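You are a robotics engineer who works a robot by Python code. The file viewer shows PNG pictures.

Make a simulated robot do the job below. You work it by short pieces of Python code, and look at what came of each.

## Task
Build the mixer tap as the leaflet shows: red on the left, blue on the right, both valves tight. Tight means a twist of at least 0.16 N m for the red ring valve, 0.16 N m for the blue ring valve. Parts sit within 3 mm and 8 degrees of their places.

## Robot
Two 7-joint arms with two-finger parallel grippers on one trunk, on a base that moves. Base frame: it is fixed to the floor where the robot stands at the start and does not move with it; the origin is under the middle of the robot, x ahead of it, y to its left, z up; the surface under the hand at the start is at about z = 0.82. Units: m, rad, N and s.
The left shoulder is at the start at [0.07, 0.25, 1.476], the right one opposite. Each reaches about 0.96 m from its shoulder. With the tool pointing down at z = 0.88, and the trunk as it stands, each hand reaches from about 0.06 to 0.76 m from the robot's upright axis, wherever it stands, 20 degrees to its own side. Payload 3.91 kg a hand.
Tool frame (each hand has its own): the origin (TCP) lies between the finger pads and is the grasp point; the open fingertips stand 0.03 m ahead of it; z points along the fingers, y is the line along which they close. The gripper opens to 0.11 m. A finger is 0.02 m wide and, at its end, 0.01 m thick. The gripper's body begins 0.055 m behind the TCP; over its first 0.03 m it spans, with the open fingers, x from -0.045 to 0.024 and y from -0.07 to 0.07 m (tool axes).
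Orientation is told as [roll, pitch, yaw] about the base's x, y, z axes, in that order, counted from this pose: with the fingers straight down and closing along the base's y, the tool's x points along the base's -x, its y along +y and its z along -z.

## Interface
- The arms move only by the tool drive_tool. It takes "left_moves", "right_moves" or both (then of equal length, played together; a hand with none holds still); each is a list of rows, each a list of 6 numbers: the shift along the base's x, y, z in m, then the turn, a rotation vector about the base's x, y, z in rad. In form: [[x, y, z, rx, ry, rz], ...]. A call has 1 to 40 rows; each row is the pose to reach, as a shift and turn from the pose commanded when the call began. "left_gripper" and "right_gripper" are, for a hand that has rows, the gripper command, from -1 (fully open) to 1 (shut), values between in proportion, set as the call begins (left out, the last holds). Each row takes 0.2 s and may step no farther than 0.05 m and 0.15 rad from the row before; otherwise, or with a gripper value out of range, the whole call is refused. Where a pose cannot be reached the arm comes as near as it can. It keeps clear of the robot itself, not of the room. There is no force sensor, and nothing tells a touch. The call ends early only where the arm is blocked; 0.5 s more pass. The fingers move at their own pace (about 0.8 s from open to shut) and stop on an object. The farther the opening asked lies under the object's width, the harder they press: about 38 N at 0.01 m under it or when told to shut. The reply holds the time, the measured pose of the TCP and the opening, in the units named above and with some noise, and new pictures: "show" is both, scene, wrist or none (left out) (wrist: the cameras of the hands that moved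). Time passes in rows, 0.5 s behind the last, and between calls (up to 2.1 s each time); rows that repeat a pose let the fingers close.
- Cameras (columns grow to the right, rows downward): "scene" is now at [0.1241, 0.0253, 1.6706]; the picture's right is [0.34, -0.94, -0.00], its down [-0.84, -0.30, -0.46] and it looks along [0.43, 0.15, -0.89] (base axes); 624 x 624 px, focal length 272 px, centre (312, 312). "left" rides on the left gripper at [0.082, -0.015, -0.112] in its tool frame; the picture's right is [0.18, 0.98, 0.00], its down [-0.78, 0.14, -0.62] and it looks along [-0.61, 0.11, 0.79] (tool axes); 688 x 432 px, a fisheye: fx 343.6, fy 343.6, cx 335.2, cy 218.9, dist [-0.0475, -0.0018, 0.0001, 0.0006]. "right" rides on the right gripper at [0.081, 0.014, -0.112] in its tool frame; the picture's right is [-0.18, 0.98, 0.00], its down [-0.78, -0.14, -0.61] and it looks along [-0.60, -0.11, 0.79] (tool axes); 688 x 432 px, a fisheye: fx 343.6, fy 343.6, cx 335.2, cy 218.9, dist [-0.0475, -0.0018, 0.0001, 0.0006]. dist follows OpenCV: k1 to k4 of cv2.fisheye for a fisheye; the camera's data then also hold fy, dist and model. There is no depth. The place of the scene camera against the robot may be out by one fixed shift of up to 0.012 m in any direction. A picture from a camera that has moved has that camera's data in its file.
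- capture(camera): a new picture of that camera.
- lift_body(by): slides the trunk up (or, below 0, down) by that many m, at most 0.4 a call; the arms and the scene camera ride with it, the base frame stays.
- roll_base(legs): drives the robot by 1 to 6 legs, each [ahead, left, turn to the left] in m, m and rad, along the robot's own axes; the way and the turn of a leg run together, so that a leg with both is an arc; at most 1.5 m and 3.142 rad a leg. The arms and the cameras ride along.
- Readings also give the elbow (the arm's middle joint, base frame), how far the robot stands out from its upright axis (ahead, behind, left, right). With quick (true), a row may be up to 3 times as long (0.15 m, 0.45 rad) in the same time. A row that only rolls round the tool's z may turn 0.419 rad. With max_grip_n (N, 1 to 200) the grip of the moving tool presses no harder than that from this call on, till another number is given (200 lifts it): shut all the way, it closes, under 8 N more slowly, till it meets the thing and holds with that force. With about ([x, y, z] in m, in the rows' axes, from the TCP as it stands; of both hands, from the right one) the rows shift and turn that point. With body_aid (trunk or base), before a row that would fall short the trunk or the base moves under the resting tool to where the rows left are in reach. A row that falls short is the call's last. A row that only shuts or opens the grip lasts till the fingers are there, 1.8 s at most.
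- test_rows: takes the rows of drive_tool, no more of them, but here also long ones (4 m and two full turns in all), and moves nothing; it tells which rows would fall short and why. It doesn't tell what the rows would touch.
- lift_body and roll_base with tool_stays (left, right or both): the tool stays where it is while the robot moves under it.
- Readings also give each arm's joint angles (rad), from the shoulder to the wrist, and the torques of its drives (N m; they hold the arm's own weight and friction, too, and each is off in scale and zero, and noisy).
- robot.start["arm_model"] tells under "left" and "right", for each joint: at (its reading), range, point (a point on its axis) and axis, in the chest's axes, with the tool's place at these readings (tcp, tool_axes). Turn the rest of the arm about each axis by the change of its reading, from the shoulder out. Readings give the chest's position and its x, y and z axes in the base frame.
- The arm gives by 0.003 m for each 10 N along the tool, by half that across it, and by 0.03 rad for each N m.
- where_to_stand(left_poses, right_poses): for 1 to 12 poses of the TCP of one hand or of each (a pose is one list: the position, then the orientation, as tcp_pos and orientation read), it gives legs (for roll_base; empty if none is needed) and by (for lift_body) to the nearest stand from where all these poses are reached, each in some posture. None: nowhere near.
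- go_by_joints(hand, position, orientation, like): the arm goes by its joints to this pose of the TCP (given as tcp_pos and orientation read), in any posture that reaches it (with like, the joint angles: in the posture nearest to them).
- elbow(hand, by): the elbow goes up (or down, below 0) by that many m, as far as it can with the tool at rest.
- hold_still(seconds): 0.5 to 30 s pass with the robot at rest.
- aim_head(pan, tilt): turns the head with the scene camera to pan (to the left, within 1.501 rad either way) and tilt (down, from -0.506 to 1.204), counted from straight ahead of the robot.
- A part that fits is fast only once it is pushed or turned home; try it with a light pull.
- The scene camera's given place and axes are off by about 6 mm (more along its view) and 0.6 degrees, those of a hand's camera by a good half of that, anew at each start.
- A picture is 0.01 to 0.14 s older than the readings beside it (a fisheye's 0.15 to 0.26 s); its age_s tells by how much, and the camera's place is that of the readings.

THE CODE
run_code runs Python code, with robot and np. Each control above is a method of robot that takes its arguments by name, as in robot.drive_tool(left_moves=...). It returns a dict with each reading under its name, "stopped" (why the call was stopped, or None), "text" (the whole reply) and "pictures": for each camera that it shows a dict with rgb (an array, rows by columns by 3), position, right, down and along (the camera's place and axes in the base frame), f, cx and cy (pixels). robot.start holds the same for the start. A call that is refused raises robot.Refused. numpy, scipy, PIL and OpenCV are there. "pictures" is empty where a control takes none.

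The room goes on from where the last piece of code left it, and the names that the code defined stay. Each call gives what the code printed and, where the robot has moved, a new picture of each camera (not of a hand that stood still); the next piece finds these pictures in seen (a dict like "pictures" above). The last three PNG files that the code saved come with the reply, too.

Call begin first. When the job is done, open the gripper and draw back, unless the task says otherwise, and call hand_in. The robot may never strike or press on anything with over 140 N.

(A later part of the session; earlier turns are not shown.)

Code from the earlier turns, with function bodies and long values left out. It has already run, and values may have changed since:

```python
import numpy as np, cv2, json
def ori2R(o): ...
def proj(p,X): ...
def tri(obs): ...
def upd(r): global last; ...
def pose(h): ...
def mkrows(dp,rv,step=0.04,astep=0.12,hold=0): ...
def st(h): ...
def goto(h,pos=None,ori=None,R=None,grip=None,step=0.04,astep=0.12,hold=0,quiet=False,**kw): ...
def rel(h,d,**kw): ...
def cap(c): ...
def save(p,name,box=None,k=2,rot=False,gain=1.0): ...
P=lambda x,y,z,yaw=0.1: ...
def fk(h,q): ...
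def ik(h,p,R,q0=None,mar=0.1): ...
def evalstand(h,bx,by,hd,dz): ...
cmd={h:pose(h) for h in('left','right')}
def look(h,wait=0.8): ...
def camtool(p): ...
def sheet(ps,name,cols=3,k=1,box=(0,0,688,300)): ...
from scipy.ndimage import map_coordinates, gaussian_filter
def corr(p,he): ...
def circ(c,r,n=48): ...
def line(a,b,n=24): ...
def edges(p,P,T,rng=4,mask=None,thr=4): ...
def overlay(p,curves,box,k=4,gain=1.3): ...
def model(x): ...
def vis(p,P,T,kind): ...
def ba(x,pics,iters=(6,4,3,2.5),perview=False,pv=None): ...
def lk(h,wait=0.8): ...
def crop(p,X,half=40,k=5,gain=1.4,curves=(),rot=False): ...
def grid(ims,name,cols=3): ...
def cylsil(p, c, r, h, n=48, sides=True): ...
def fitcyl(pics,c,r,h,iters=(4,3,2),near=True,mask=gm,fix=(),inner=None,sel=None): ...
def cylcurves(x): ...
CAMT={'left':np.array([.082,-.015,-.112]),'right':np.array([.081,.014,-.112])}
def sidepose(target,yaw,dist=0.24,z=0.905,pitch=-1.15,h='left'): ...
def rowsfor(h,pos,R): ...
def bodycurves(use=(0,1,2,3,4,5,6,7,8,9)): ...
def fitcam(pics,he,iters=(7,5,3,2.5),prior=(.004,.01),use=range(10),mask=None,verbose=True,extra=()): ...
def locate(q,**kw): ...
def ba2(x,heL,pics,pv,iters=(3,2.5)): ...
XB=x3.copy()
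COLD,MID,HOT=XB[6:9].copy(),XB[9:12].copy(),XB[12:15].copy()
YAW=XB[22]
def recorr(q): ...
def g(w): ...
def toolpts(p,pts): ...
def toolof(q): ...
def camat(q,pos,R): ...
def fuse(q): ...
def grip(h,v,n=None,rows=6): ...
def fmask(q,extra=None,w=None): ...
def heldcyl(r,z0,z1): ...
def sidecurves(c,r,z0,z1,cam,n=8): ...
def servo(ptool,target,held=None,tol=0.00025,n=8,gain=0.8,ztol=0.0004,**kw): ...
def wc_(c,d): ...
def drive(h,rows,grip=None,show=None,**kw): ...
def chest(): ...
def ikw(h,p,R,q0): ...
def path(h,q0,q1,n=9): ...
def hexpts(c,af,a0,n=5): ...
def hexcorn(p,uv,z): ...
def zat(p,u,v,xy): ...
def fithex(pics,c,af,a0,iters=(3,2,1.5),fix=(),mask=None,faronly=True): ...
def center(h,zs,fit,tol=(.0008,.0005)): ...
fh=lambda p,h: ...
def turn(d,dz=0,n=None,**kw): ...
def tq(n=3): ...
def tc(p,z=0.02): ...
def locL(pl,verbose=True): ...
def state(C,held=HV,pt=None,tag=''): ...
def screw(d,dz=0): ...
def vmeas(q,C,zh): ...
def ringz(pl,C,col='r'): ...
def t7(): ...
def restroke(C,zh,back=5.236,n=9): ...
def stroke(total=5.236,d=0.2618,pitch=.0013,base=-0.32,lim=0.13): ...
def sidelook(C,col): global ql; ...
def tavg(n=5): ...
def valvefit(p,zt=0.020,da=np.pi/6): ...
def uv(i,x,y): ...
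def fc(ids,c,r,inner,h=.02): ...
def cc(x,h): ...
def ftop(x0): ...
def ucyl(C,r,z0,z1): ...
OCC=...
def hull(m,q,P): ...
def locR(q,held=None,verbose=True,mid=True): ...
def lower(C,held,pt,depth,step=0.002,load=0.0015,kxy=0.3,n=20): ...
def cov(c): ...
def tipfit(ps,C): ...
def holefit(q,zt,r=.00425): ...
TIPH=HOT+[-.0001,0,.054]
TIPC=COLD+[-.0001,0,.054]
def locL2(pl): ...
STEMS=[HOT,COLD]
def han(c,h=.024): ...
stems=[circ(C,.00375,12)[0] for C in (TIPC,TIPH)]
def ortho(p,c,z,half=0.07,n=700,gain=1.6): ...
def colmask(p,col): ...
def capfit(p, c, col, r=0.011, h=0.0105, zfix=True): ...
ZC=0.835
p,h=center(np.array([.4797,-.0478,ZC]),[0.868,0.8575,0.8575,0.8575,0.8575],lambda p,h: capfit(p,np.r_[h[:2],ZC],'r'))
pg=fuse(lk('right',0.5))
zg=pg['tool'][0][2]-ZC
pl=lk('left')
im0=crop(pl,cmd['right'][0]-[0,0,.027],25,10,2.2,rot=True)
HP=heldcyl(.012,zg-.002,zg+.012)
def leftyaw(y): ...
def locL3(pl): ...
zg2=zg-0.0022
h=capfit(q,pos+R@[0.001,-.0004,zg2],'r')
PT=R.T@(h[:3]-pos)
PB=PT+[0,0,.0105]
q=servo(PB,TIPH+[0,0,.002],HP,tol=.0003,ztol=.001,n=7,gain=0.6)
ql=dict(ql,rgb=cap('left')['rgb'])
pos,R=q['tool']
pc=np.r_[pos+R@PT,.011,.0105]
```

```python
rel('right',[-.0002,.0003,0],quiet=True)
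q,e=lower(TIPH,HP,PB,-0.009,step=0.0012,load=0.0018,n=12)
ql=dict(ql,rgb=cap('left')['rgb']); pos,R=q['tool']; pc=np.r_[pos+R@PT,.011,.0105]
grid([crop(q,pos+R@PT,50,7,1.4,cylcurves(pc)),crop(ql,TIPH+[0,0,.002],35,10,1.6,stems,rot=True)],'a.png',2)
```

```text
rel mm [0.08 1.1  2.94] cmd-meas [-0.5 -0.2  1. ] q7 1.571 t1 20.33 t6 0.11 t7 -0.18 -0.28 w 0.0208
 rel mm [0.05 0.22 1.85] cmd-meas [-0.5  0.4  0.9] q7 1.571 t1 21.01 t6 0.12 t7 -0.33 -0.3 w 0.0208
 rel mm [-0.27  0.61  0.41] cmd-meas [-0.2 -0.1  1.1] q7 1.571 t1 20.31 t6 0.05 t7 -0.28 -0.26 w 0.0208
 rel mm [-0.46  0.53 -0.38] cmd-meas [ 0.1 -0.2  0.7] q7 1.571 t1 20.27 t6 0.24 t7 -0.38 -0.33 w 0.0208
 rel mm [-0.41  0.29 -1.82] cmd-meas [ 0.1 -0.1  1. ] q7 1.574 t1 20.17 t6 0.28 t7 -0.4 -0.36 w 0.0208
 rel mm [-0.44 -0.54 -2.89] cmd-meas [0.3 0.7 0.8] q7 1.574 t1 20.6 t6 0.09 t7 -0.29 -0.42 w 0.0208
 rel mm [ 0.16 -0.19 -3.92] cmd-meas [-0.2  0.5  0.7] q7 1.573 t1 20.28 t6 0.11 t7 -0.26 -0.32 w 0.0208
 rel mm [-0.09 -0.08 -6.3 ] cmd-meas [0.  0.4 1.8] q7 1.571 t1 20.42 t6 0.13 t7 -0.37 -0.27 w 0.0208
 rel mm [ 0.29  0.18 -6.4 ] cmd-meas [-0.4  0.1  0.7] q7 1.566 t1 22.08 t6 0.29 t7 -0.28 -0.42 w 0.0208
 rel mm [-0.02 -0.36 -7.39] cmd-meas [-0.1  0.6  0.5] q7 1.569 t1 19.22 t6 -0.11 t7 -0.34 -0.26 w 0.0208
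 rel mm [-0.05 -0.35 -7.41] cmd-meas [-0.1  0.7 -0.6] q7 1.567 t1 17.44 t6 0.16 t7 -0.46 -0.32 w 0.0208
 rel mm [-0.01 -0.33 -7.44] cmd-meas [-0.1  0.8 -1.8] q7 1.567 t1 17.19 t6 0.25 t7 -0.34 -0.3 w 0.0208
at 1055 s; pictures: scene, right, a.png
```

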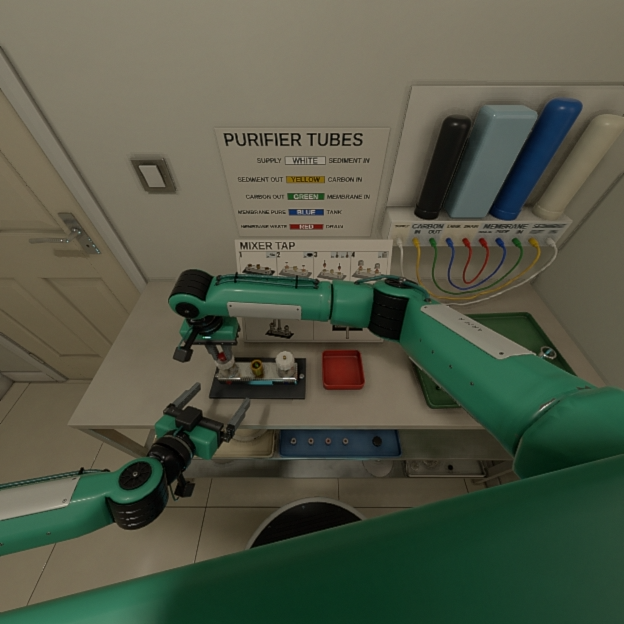

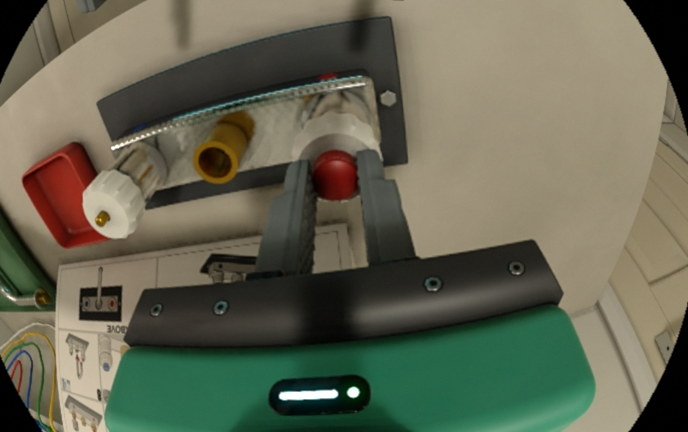

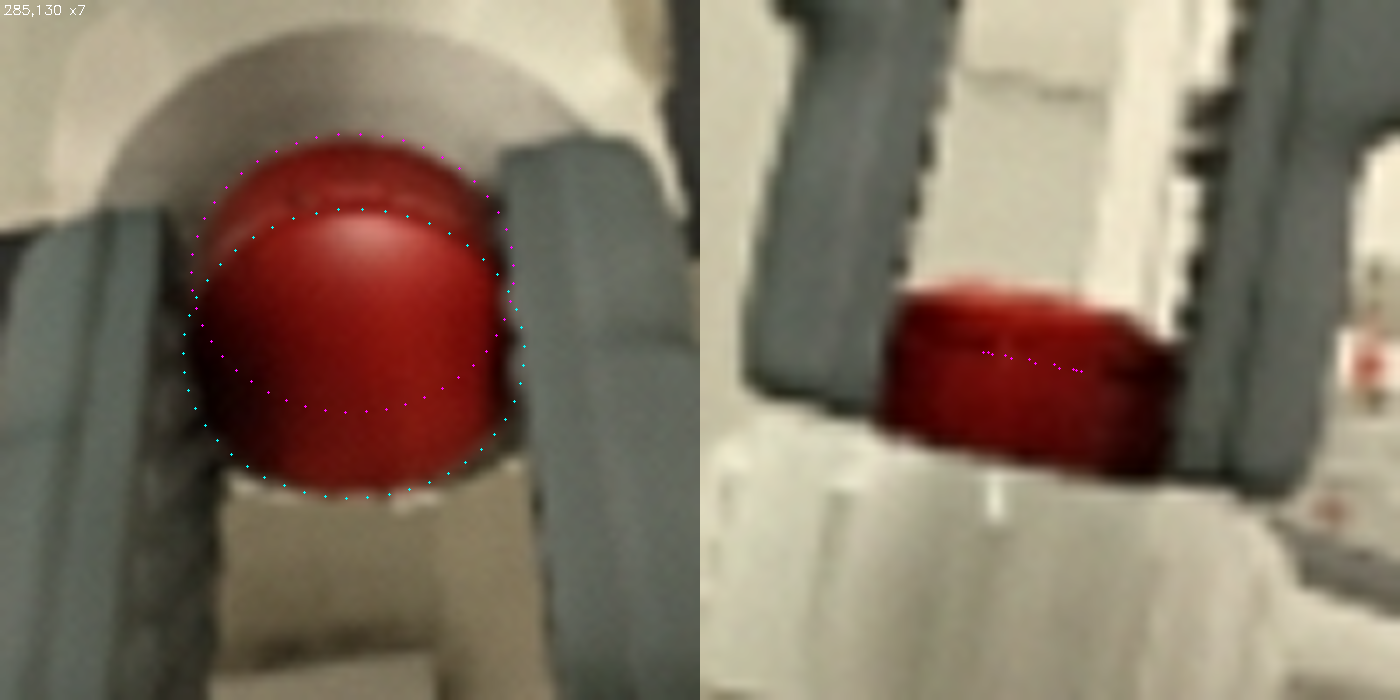

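```python
for dz in(-.002,-.002,0.0065,0.0012,0.0012,0.0012):
    rel('right',[0,0,dz],step=0.001,quiet=True); q,e=state(TIPH,HP,PB,tag=dz)
    if dz==-.002: im0=crop(dict(ql,rgb=cap('left')['rgb']),TIPH+[0,0,-.015],45,8,1.6,rot=True)
im1=crop(dict(ql,rgb=cap('left')['rgb']),TIPH+[0,0,-.015],45,8,1.6,rot=True)
grid([im0,im1],'a.png',2)
```

```text
-0.002 rel mm [-0.06 -0.15 -7.47] cmd-meas [-0.1  0.6 -3.8] q7 1.562 t1 14.69 t6 0.62 t7 -0.32 -0.4 w 0.0208
-0.002 rel mm [ 0.01 -0.2  -7.67] cmd-meas [-0.1  0.7 -5.6] q7 1.564 t1 13.8 t6 0.74 t7 -0.34 -0.46 w 0.0208
0.0065 rel mm [-0.23 -0.11 -7.4 ] cmd-meas [0.  0.6 0.6] q7 1.566 t1 19.49 t6 0.31 t7 -0.41 -0.3 w 0.0206
0.0012 rel mm [-0.24 -0.14 -7.43] cmd-meas [0.  0.6 1.9] q7 1.566 t1 22.72 t6 0.19 t7 -0.21 -0.43 w 0.0206
0.0012 rel mm [-0.15 -0.23 -7.36] cmd-meas [-0.1  0.6  3. ] q7 1.567 t1 23.72 t6 -0.04 t7 -0.21 -0.37 w 0.0206
0.0012 rel mm [-0.18 -0.23 -7.3 ] cmd-meas [-0.   0.6  4.2] q7 1.567 t1 24.29 t6 -0.02 t7 -0.27 -0.38 w 0.0206
at 1063 s; pictures: scene, a.png
```

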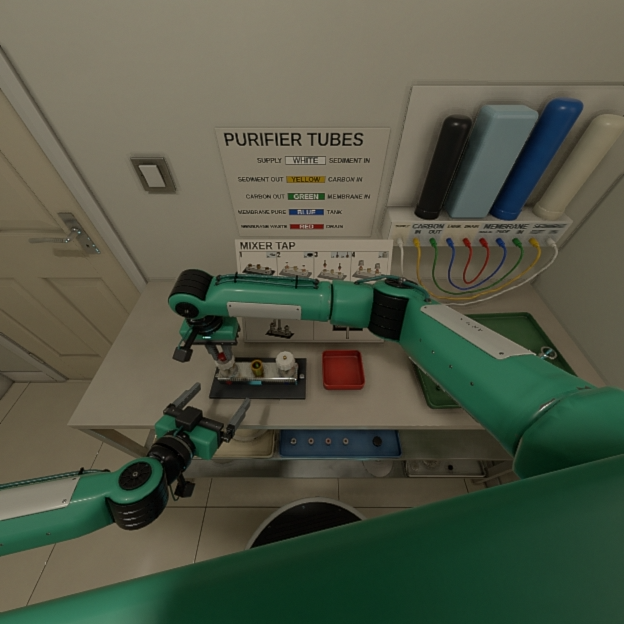

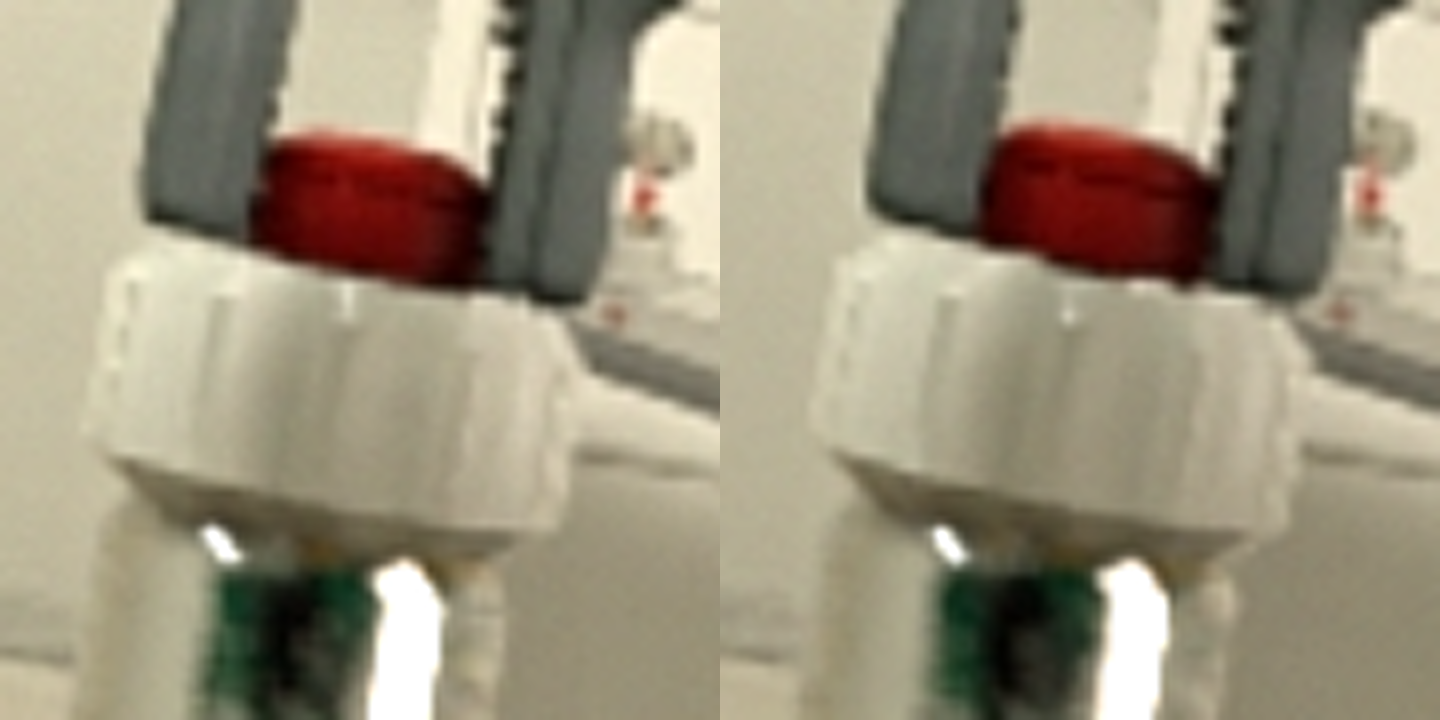

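```python
rel('right',[0,0,-0.003],step=0.001,quiet=True); grip('right',g(0.032),rows=3)
rel('right',[0,0,0.05],step=0.015,quiet=True)
OCC['hot'].append(ucyl(HOT,.012,.929,.943))
leftyaw(-0.35)
goto('right',[0.49,0.15,1.0],quiet=True)
ZC=0.8372
goto('right',[.5245,-.0433,0.91],[0,0,0.7],quiet=True,grip=g(0.031))
goto('right',[.5245,-.0433,0.877],step=0.01,quiet=True)
p,h=center(np.array([.5245,-.0433,ZC]),[0.868,0.8585,0.8585,0.8585,0.8585],lambda p,h: capfit(p,np.r_[h[:2],ZC],'b'))
im0=crop(p,h[:3],50,7,1.6,cylcurves(h))
grip('right',1,25,7); pg=fuse(lk('right',0.5)); zg=pg['tool'][0][2]-ZC; print(zg)
grid([im0,crop(pg,h[:3],50,7,1.6)],'a.png',2)
```

```text
width 0.0319
fit mm [525.16 -43.91 837.2   10.56  10.5    0.  ] res [(48, 0.27)]
offset tool [-0.01 -1.05] z 0.8759 ori [-0.002  0.004  0.7  ]
fit mm [524.24 -44.16 837.2   10.61  10.5    0.  ] res [(48, 0.28)]
offset tool [0.21 0.63] z 0.8667 ori [-0.002  0.004  0.699]
fit mm [524.89 -43.28 837.2   10.81  10.5    0.  ] res [(48, 0.21)]
offset tool [-1.35  0.07] z 0.8572 ori [-0.002  0.004  0.699]
fit mm [525.24 -43.86 837.2   10.81  10.5    0.  ] res [(48, 0.24)]
offset tool [-0.18  0.15] z 0.8572 ori [-0.003  0.004  0.698]
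width 0.021
0.019807354514713493
at 1081 s; pictures: scene, right, left, a.png
```

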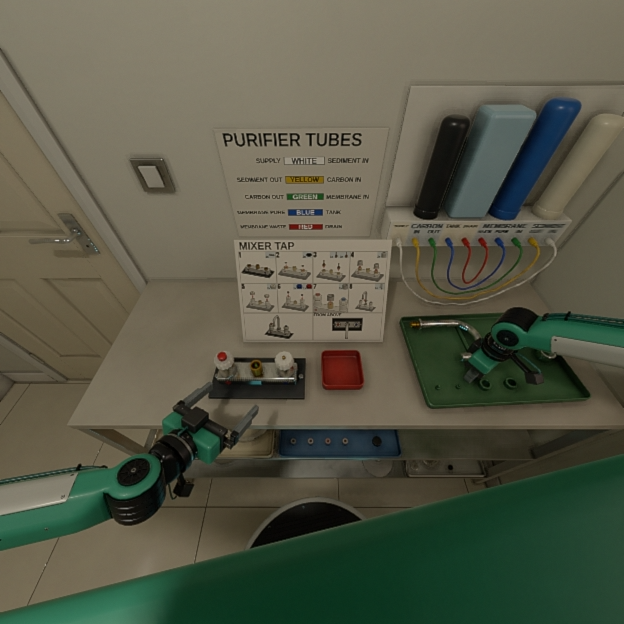

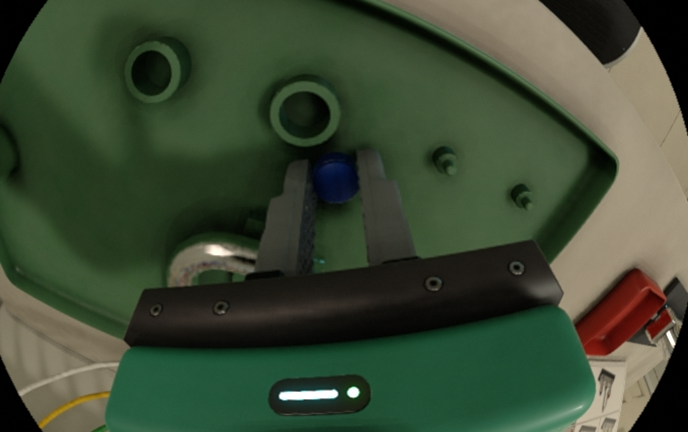

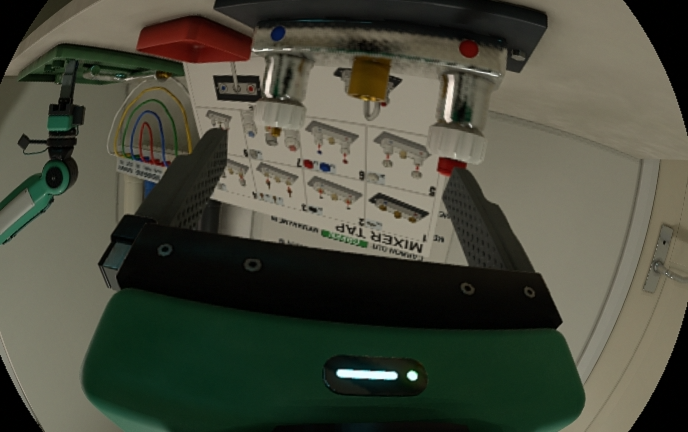

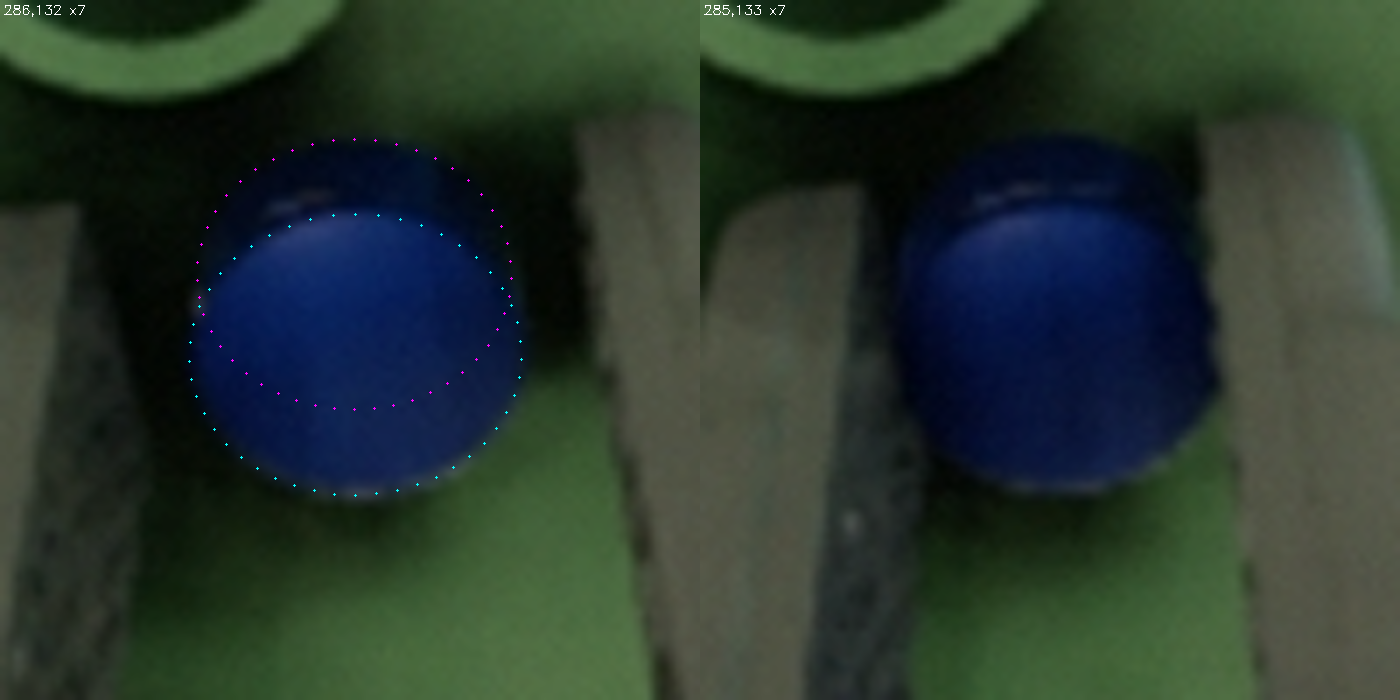

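```python
rel('right',[0,0,0.015],step=0.005,quiet=True)
rel('right',[0.0,0.0,0.12],step=0.03,quiet=True)
goto('right',[0.49,0.15,1.0],[0,0,YAW],quiet=True)
goto('right',[COLD[0],COLD[1],0.995],quiet=True)
HP=heldcyl(.012,zg-.002,zg+.012)
q=locR(fuse(lk('right')),HP); pos,R=q['tool']
h=capfit(q,pos+R@[0,-.0004,zg],'b'); PT=R.T@(h[:3]-pos); print('cap in tool',PT*1000); PB=PT+[0,0,.0105]
q=servo(PB,TIPC+[0,0,.003],HP,tol=.0004,ztol=.001,n=6,gain=0.7)
STEMS=[COLD]; ql=locL3(fuse(lk('left'))); pos,R=q['tool']; pc=np.r_[pos+R@PT,.011,.0105]
grid([crop(q,pos+R@PT,50,7,1.4,cylcurves(pc)+stems+[circ(COLD+[0,0,.046],.019)[0]]),crop(ql,TIPC+[0,0,.002],35,10,1.6,cylcurves(pc)+stems,rot=True)],'a.png',2)
```

```text
cam [ 1.15 -0.46  0.86  0.19  0.67  0.29] [(154, 0.08)]
fit mm [471.07 456.4  973.66  10.56  10.5    0.  ] res [(30, 0.17)]
cap in tool [-0.1055 -0.5852 19.8068]
0 err mm [ -0.14  -0.13 -22.88] ori [0.001 0.004 0.09 ]
1 err mm [-0.36  0.39 -7.05] ori [0.001 0.004 0.09 ]
2 err mm [ 0.25 -0.17 -1.65] ori [0.001 0.004 0.09 ]
3 err mm [-0.22 -0.31 -0.55] ori [0.001 0.004 0.09 ]
cam [ 0.12 -0.24  0.38  0.6   0.02  0.16] [(95, 0.44)]
at 1096 s; pictures: scene, right, a.png
```

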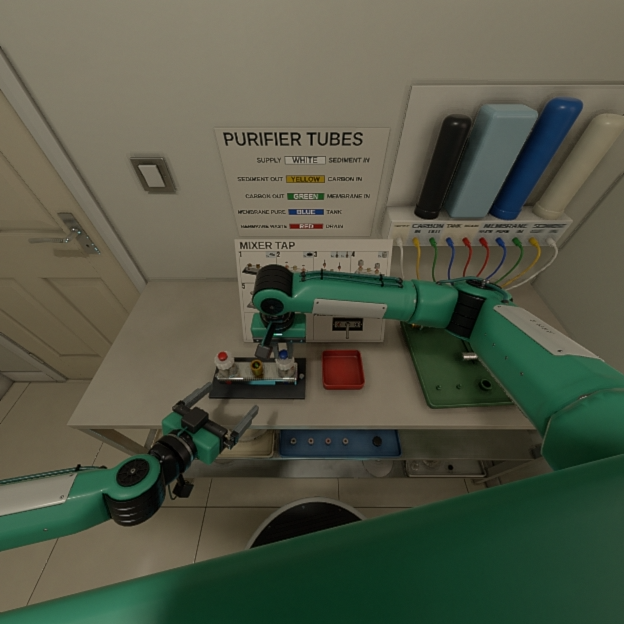

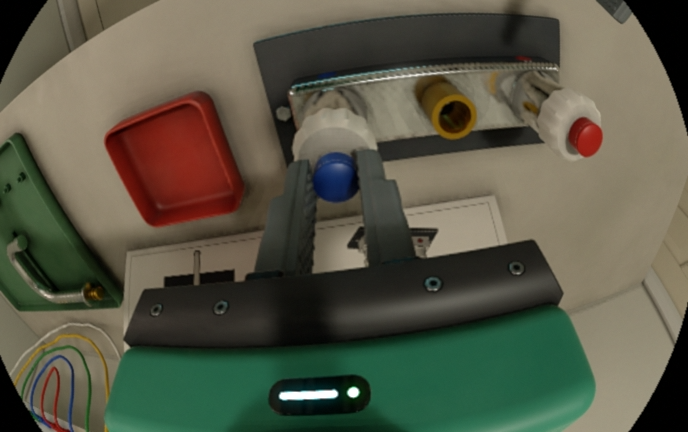

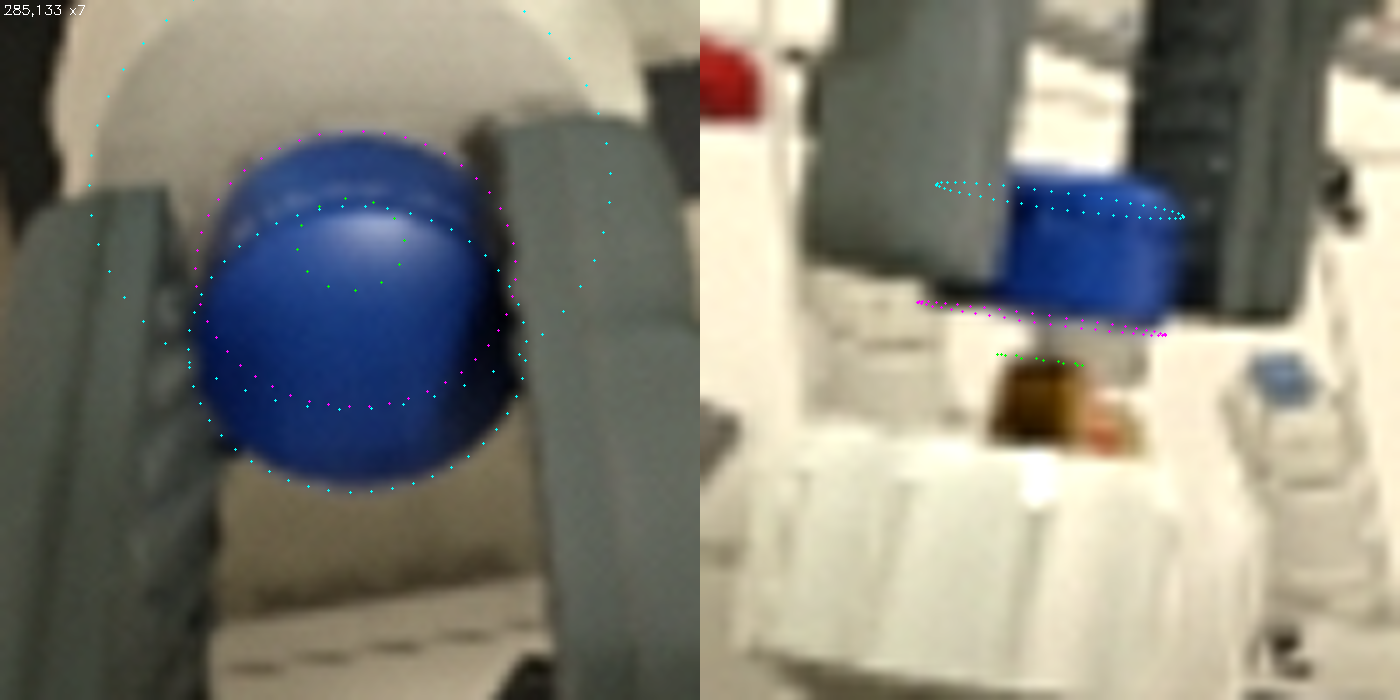

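```python
PT=PT+[.0005,0,-.0009]; PB=PT+[0,0,.0105]
q=servo(PB,TIPC+[0,0,.0012],HP,tol=.0003,ztol=.001,n=6,gain=0.6)
q,e=lower(TIPC,HP,PB,-0.009,step=0.0012,load=0.0022,n=12)
if e[2]<-0.0065:
    for dz in(-.002,-.002,0.0065,0.0012,0.0012,0.0012):
        rel('right',[0,0,dz],step=0.001,quiet=True); q,e=state(TIPC,HP,PB,tag=dz)
ql=dict(ql,rgb=cap('left')['rgb']); pos,R=q['tool']; pc=np.r_[pos+R@PT,.011,.0105]
grid([crop(q,pos+R@PT,50,7,1.4,cylcurves(pc)),crop(ql,TIPC+[0,0,-.01],35,10,1.6,stems,rot=True)],'a.png',2)
```

```text
0 err mm [ 0.25 -0.28 -3.3 ] ori [0.001 0.004 0.09 ]
1 err mm [ 0.48 -0.28 -1.43] ori [0.001 0.003 0.09 ]
2 err mm [ 0.62  0.58 -0.55] ori [0.001 0.003 0.09 ]
3 err mm [-0.16  0.55  0.35] ori [0.001 0.004 0.089]
4 err mm [-0.19  0.54  0.33] ori [0.001 0.004 0.089]
5 err mm [-0.79 -0.09 -0.38] ori [0.001 0.004 0.089]
 rel mm [0.82 0.05 1.57] cmd-meas [-0.7  0.1  1.9] q7 1.585 t1 18.82 t6 0.04 t7 -0.37 -0.26 w 0.021
 rel mm [-0.37  0.08  0.33] cmd-meas [0.2 0.  2. ] q7 1.587 t1 19.43 t6 0.14 t7 -0.25 -0.37 w 0.021
 rel mm [-0.04 -0.04 -0.33] cmd-meas [-0.1  0.1  1.4] q7 1.583 t1 18.77 t6 0.21 t7 -0.34 -0.27 w 0.021
 rel mm [-0.21 -0.02 -2.47] cmd-meas [0.2 0.1 2.4] q7 1.585 t1 17.78 t6 0.19 t7 -0.3 -0.25 w 0.021
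 rel mm [-0.62  0.08 -3.62] cmd-meas [0.6 0.  2.3] q7 1.585 t1 18.34 t6 0.21 t7 -0.28 -0.36 w 0.021
 rel mm [-0.07 -0.02 -4.35] cmd-meas [0.2 0.1 1.8] q7 1.581 t1 18.68 t6 0.22 t7 -0.35 -0.29 w 0.021
 rel mm [-0.01  0.09 -5.17] cmd-meas [ 0.2 -0.1  1.5] q7 1.58 t1 18.44 t6 0.38 t7 -0.39 -0.35 w 0.021
 rel mm [-0.04  0.15 -6.58] cmd-meas [ 0.2 -0.2  1.7] q7 1.578 t1 19.25 t6 0.7 t7 -0.44 -0.25 w 0.021
 rel mm [ 0.02  0.1  -6.96] cmd-meas [ 0.2 -0.1  0.9] q7 1.578 t1 18.71 t6 0.25 t7 -0.37 -0.32 w 0.021
 rel mm [-0.01  0.07 -7.01] cmd-meas [ 0.2 -0.1 -0.3] q7 1.578 t1 18.22 t6 0.29 t7 -0.36 -0.35 w 0.021
-0.002 rel mm [-0.    0.07 -7.04] cmd-meas [ 0.3 -0.1 -2.3] q7 1.576 t1 15.8 t6 0.33 t7 -0.38 -0.23 w 0.021
-0.002 rel mm [ 0.01  0.03 -7.01] cmd-meas [ 0.3 -0.  -4.3] q7 1.576 t1 13.44 t6 0.66 t7 -0.25 -0.3 w 0.021
0.0065 rel mm [-0.5  -0.31 -6.43] cmd-meas [0.7 0.3 1.6] q7 1.58 t1 19.37 t6 0.38 t7 -0.22 -0.28 w 0.021
0.0012 rel mm [-0.54 -0.33 -6.41] cmd-meas [0.7 0.3 2.8] q7 1.581 t1 20.92 t6 0.16 t7 -0.21 -0.34 w 0.021
0.0012 rel mm [-0.54 -0.35 -6.42] cmd-meas [0.7 0.3 4. ] q7 1.581 t1 21.28 t6 0.09 t7 -0.24 -0.35 w 0.021
0.0012 rel mm [-0.   -0.21 -3.  ] cmd-meas [0.2 0.2 1.8] q7 1.581 t1 19.03 t6 0.14 t7 -0.42 -0.31 w 0.021
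at 1120 s; pictures: scene, right, a.png
```

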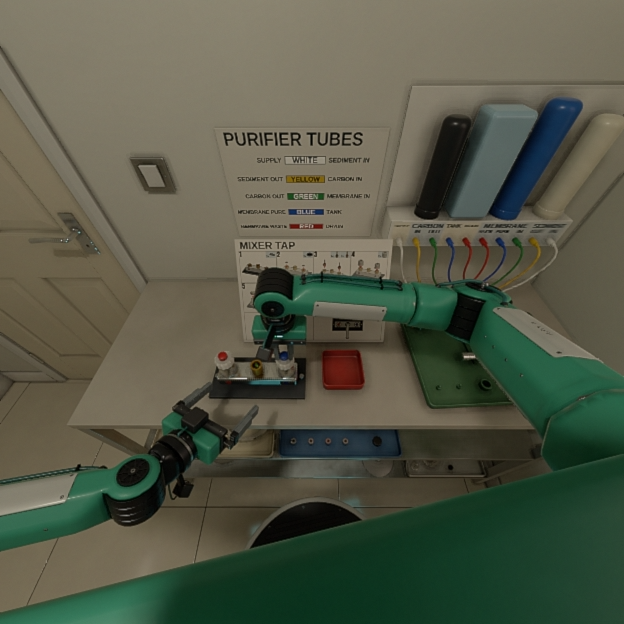

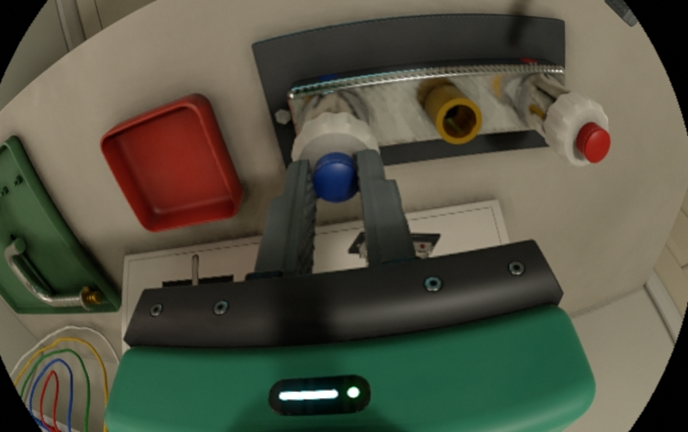

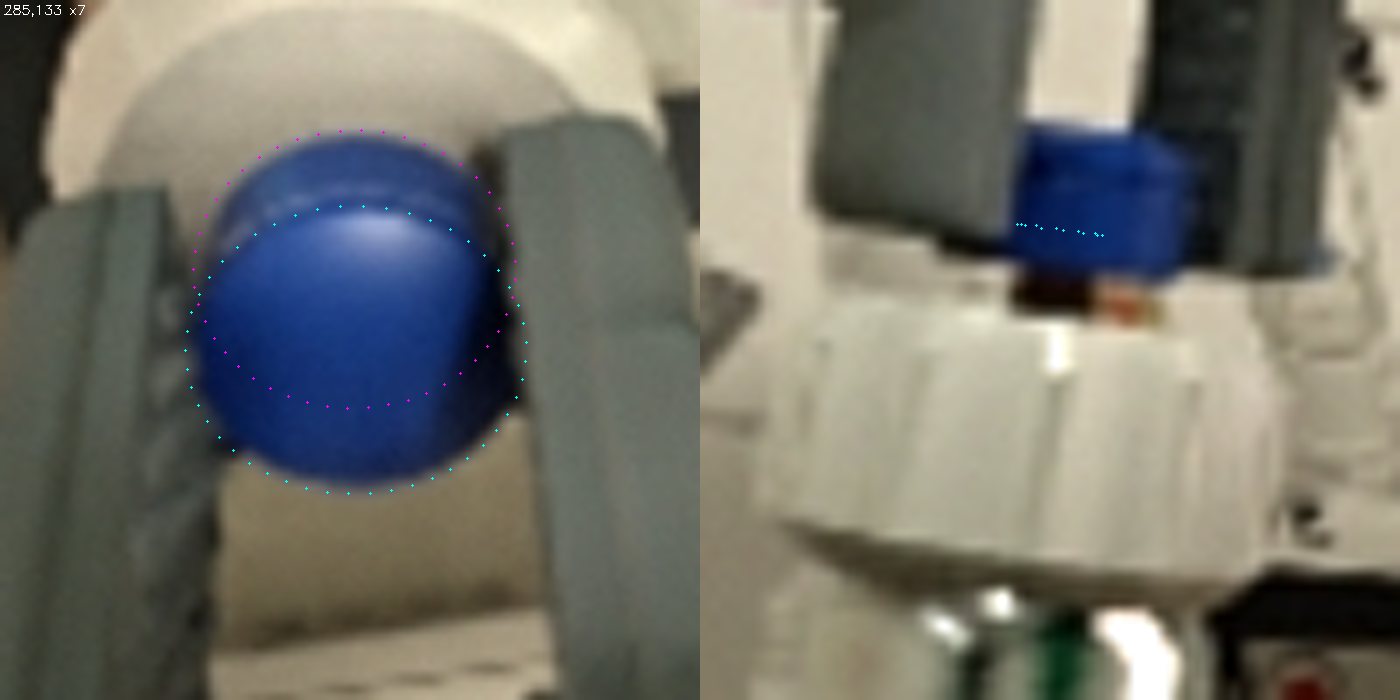

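```python
for dz in(-.002,-.002,-.002,-.002,-.002,0.0055,0.0012,0.0008):
    rel('right',[0,0,dz],step=0.001,quiet=True); q,e=state(TIPC,HP,PB,tag=dz)
ql=dict(ql,rgb=cap('left')['rgb']); pos,R=q['tool']; pc=np.r_[pos+R@PT,.011,.0105]
grid([crop(q,pos+R@PT,50,7,1.4,cylcurves(pc)),crop(ql,TIPC+[0,0,-.01],35,10,1.6,stems,rot=True)],'a.png',2)
```

```text
-0.002 rel mm [ 0.05  0.12 -4.86] cmd-meas [ 0.1 -0.2  1.7] q7 1.578 t1 19.14 t6 0.62 t7 -0.34 -0.39 w 0.021
-0.002 rel mm [ 0.11 -0.03 -6.65] cmd-meas [ 0.1 -0.   1.4] q7 1.578 t1 18.88 t6 0.23 t7 -0.33 -0.29 w 0.021
-0.002 rel mm [-0.1  -0.06 -7.07] cmd-meas [ 0.4  0.1 -0.1] q7 1.58 t1 16.91 t6 0.25 t7 -0.32 -0.38 w 0.021
-0.002 rel mm [-0.12 -0.02 -7.1 ] cmd-meas [ 0.4  0.  -2.1] q7 1.578 t1 14.98 t6 0.3 t7 -0.29 -0.32 w 0.021
-0.002 rel mm [ 0.05  0.04 -7.36] cmd-meas [ 0.2 -0.  -3.8] q7 1.574 t1 13.49 t6 0.51 t7 -0.38 -0.37 w 0.0209
0.0055 rel mm [-0.08 -0.02 -7.32] cmd-meas [0.3 0.  1.6] q7 1.58 t1 16.59 t6 0.06 t7 -0.32 -0.27 w 0.0209
0.0012 rel mm [ 0.07 -0.16 -6.23] cmd-meas [0.1 0.1 1.7] q7 1.578 t1 19.26 t6 0.15 t7 -0.2 -0.36 w 0.0209
0.0008 rel mm [-0.12 -0.09 -4.85] cmd-meas [0.3 0.1 1.1] q7 1.58 t1 18.89 t6 0.12 t7 -0.31 -0.41 w 0.0209
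at 1131 s; pictures: scene, a.png
```

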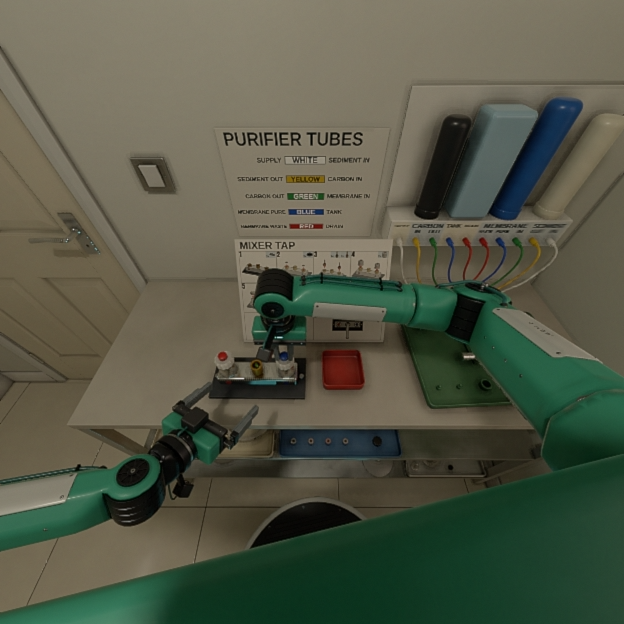

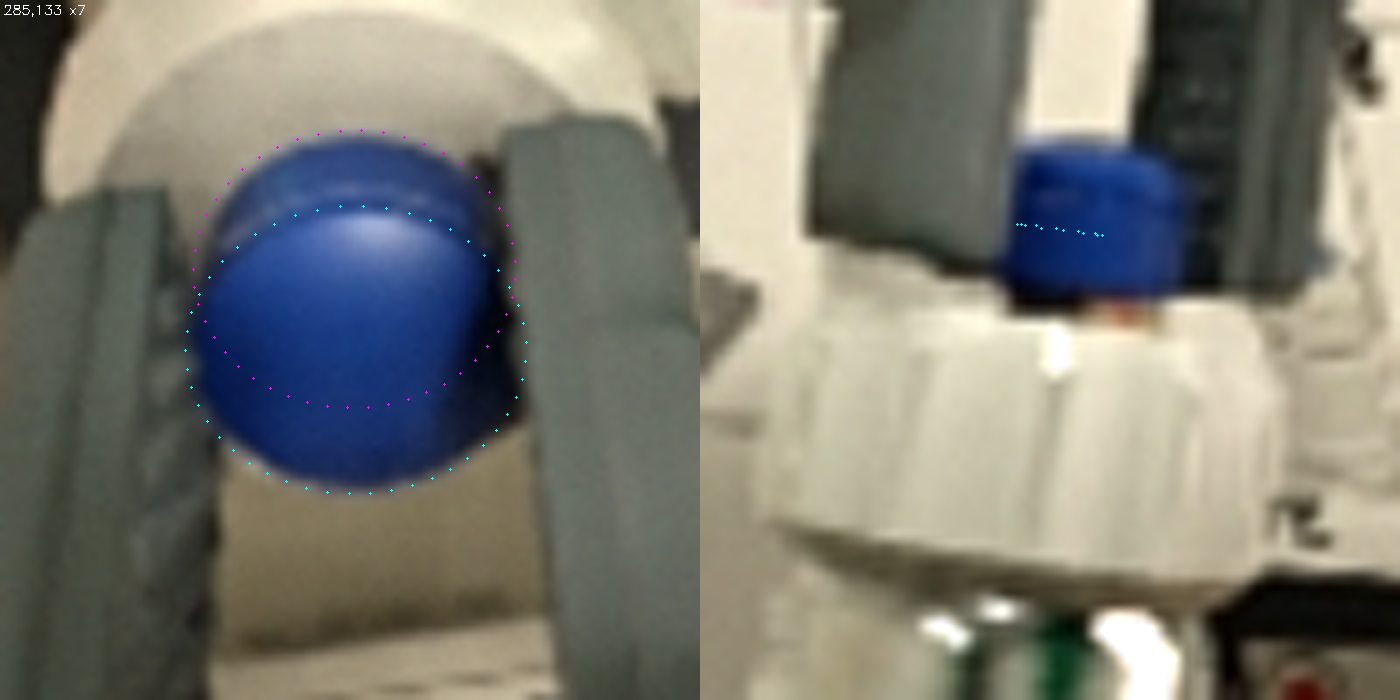

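```python
rel('right',[0,0,0.016],step=0.002,quiet=True); upd(robot.hold_still(seconds=1))
q=locR(fuse(lk('right')),HP); pos,R=q['tool']; h=capfit(q,pos+R@PT,'b'); print('cap in tool',R.T@(h[:3]-pos)*1000,PT*1000)
im0=crop(dict(ql,rgb=cap('left')['rgb']),TIPC+[0,0,.005],35,10,1.6,cylcurves(np.r_[pos+R@PT,.011,.0105]),rot=True)
q=servo(PB,TIPC+[0,0,.0012],HP,tol=.0004,ztol=.001,n=6,gain=0.7)
q,e=lower(TIPC,HP,PB,-0.009,step=0.0015,load=0.0022,n=12)
if e[2]<-0.0065:
    for dz in(-.002,-.002,-.001,0.0065,0.001,0.0008):
        rel('right',[0,0,dz],step=0.001,quiet=True); q,e=state(TIPC,HP,PB,tag=dz)
ql=dict(ql,rgb=cap('left')['rgb'])
grid([im0,crop(ql,TIPC+[0,0,-.01],35,10,1.6,stems,rot=True)],'a.png',2)
```

```text
cam [ 0.67 -0.37  0.46  0.01  0.62  0.97] [(147, 0.08)]
fit mm [471.12 456.5  957.84  10.46  10.5    0.  ] res [(30, 0.17)]
cap in tool [ 0.4366 -0.4812 18.907 ] [ 0.3945 -0.5852 18.9068]
0 err mm [-0.16 -0.79 -8.91] ori [0.001 0.004 0.09 ]
1 err mm [ 0.1   0.12 -2.56] ori [0.001 0.004 0.09 ]
2 err mm [-0.62 -0.04 -0.61] ori [0.001 0.003 0.09 ]
3 err mm [0.44 1.04 0.09] ori [0.001 0.004 0.09 ]
4 err mm [-0.24 -0.09 -0.12] ori [0.001 0.003 0.09 ]
 rel mm [0.27 0.09 1.27] cmd-meas [-0.2  0.1  2.6] q7 1.585 t1 18.66 t6 0.13 t7 -0.25 -0.28 w 0.0209
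 rel mm [0.07 0.1  0.05] cmd-meas [-0.1  0.1  2.4] q7 1.585 t1 18.53 t6 0.16 t7 -0.41 -0.34 w 0.0209
 rel mm [-0.17  0.02 -0.87] cmd-meas [0.1 0.1 1.8] q7 1.585 t1 18.35 t6 0.32 t7 -0.34 -0.34 w 0.0209
 rel mm [ 0.15 -0.05 -1.89] cmd-meas [-0.2  0.2  1.3] q7 1.581 t1 19.08 t6 0.24 t7 -0.32 -0.34 w 0.0209
 rel mm [ 0.11 -0.15 -3.23] cmd-meas [-0.2  0.3  1.1] q7 1.581 t1 19.42 t6 0.18 t7 -0.34 -0.4 w 0.0209
 rel mm [-0.17  0.3  -5.26] cmd-meas [ 0.1 -0.2  1.7] q7 1.583 t1 18.21 t6 0.48 t7 -0.29 -0.31 w 0.0209
 rel mm [-0.05  0.08 -6.24] cmd-meas [-0.   0.   1.1] q7 1.58 t1 19.06 t6 0.3 t7 -0.41 -0.3 w 0.0209
 rel mm [-0.27  0.3  -7.31] cmd-meas [ 0.3 -0.2  0.7] q7 1.581 t1 18.12 t6 0.66 t7 -0.2 -0.23 w 0.0209
 rel mm [-0.21  0.28 -7.38] cmd-meas [ 0.3 -0.3 -0.7] q7 1.578 t1 16.95 t6 0.47 t7 -0.37 -0.38 w 0.0209
-0.002 rel mm [-0.2   0.24 -7.39] cmd-meas [ 0.3 -0.2 -2.7] q7 1.578 t1 14.67 t6 0.54 t7 -0.34 -0.37 w 0.0209
-0.002 rel mm [-0.2   0.23 -7.59] cmd-meas [ 0.3 -0.2 -4.5] q7 1.576 t1 13.46 t6 0.72 t7 -0.38 -0.26 w 0.0209
-0.001 rel mm [-0.18  0.24 -7.73] cmd-meas [ 0.3 -0.2 -5.4] q7 1.578 t1 11.78 t6 0.86 t7 -0.23 -0.41 w 0.0209
0.0065 rel mm [-0.47 -0.31 -7.2 ] cmd-meas [0.5 0.3 0.6] q7 1.578 t1 18.52 t6 0.55 t7 -0.3 -0.37 w 0.0209
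0.001 rel mm [-0.47 -0.32 -7.17] cmd-meas [0.5 0.3 1.6] q7 1.58 t1 20.14 t6 0.3 t7 -0.19 -0.31 w 0.0209
0.0008 rel mm [-0.45 -0.3  -7.18] cmd-meas [0.5 0.3 2.4] q7 1.58 t1 20.49 t6 0.18 t7 -0.36 -0.31 w 0.0209
at 1157 s; pictures: scene, a.png
```

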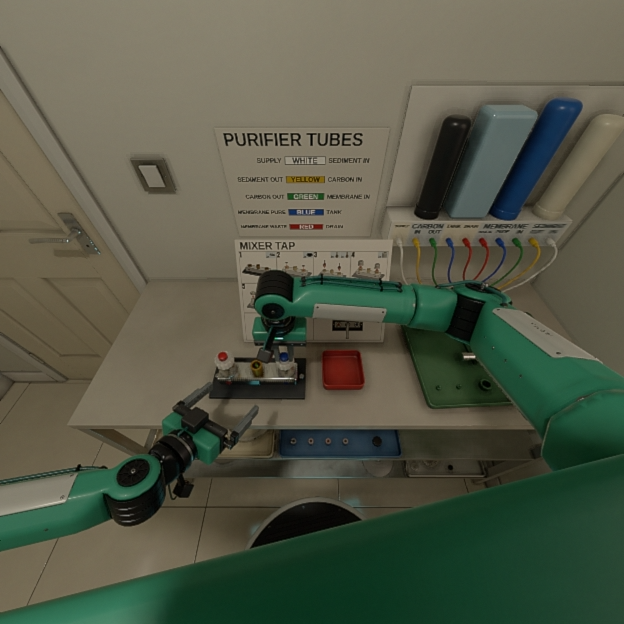

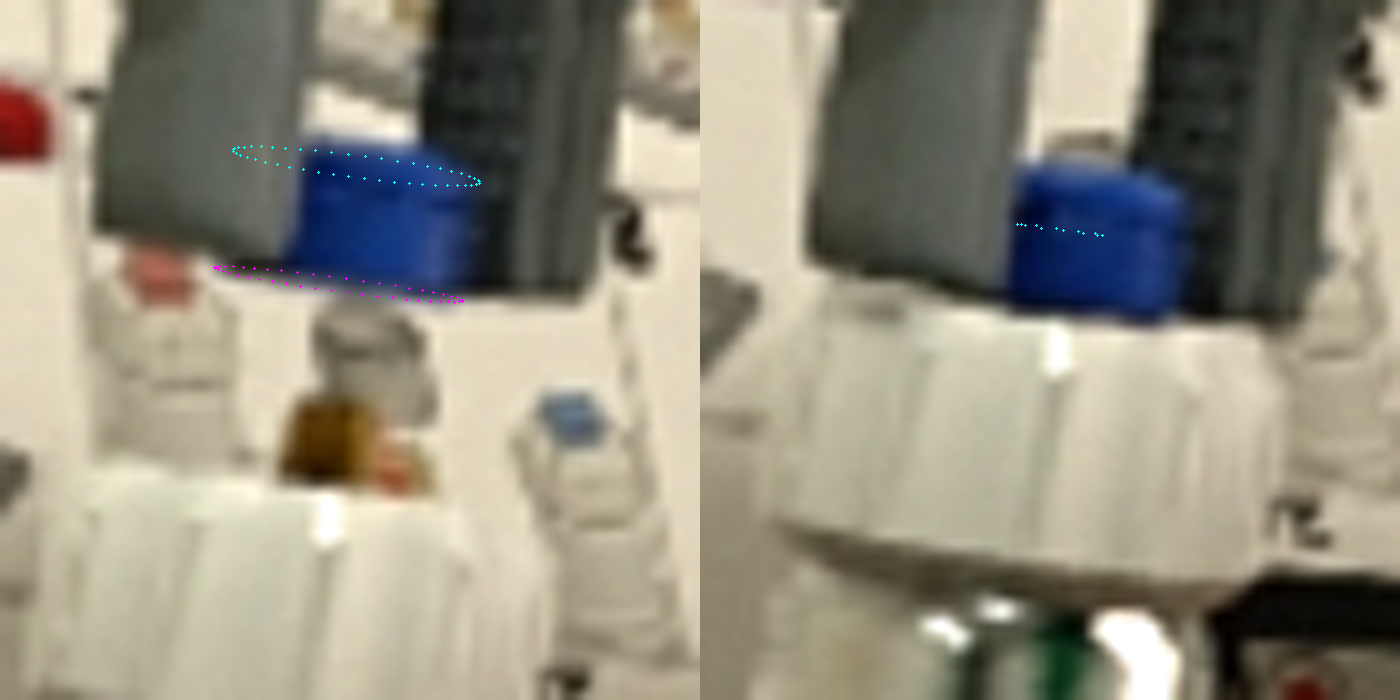

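```python
rel('right',[0,0,0.0007],step=0.001,quiet=True); q,e=state(TIPC,HP,PB,tag='pull')
rel('right',[0,0,-0.003],step=0.001,quiet=True); q,e=state(TIPC,HP,PB,tag='push')
rel('right',[0,0,0.0012],step=0.001,quiet=True); q,e=state(TIPC,HP,PB,tag='neutral')
grip('right',g(0.032),rows=3)
rel('right',[0,0,0.05],step=0.015,quiet=True)
OCC['cold'].append(ucyl(COLD,.012,.929,.943))
leftyaw(-0.27)
ql=locL3(fuse(lk('left'))); save(ql,'a.png',box=(200,0,520,200),k=4.5,rot=True,gain=1.5)
```

```text
pull rel mm [-0.47 -0.31 -7.16] cmd-meas [0.5 0.3 3.1] q7 1.58 t1 21.06 t6 0.17 t7 -0.29 -0.29 w 0.0209
push rel mm [-0.44 -0.26 -7.21] cmd-meas [0.5 0.3 0.1] q7 1.578 t1 18.44 t6 0.41 t7 -0.43 -0.25 w 0.0209
neutral rel mm [-0.46 -0.31 -7.18] cmd-meas [0.5 0.3 1.3] q7 1.58 t1 19.58 t6 0.19 t7 -0.26 -0.32 w 0.0209
width 0.0321
cam [ 0.23 -0.13  1.32  0.17  0.63  0.14] [(84, 0.36)]
at 1164 s; pictures: scene, right, left, a.png
```

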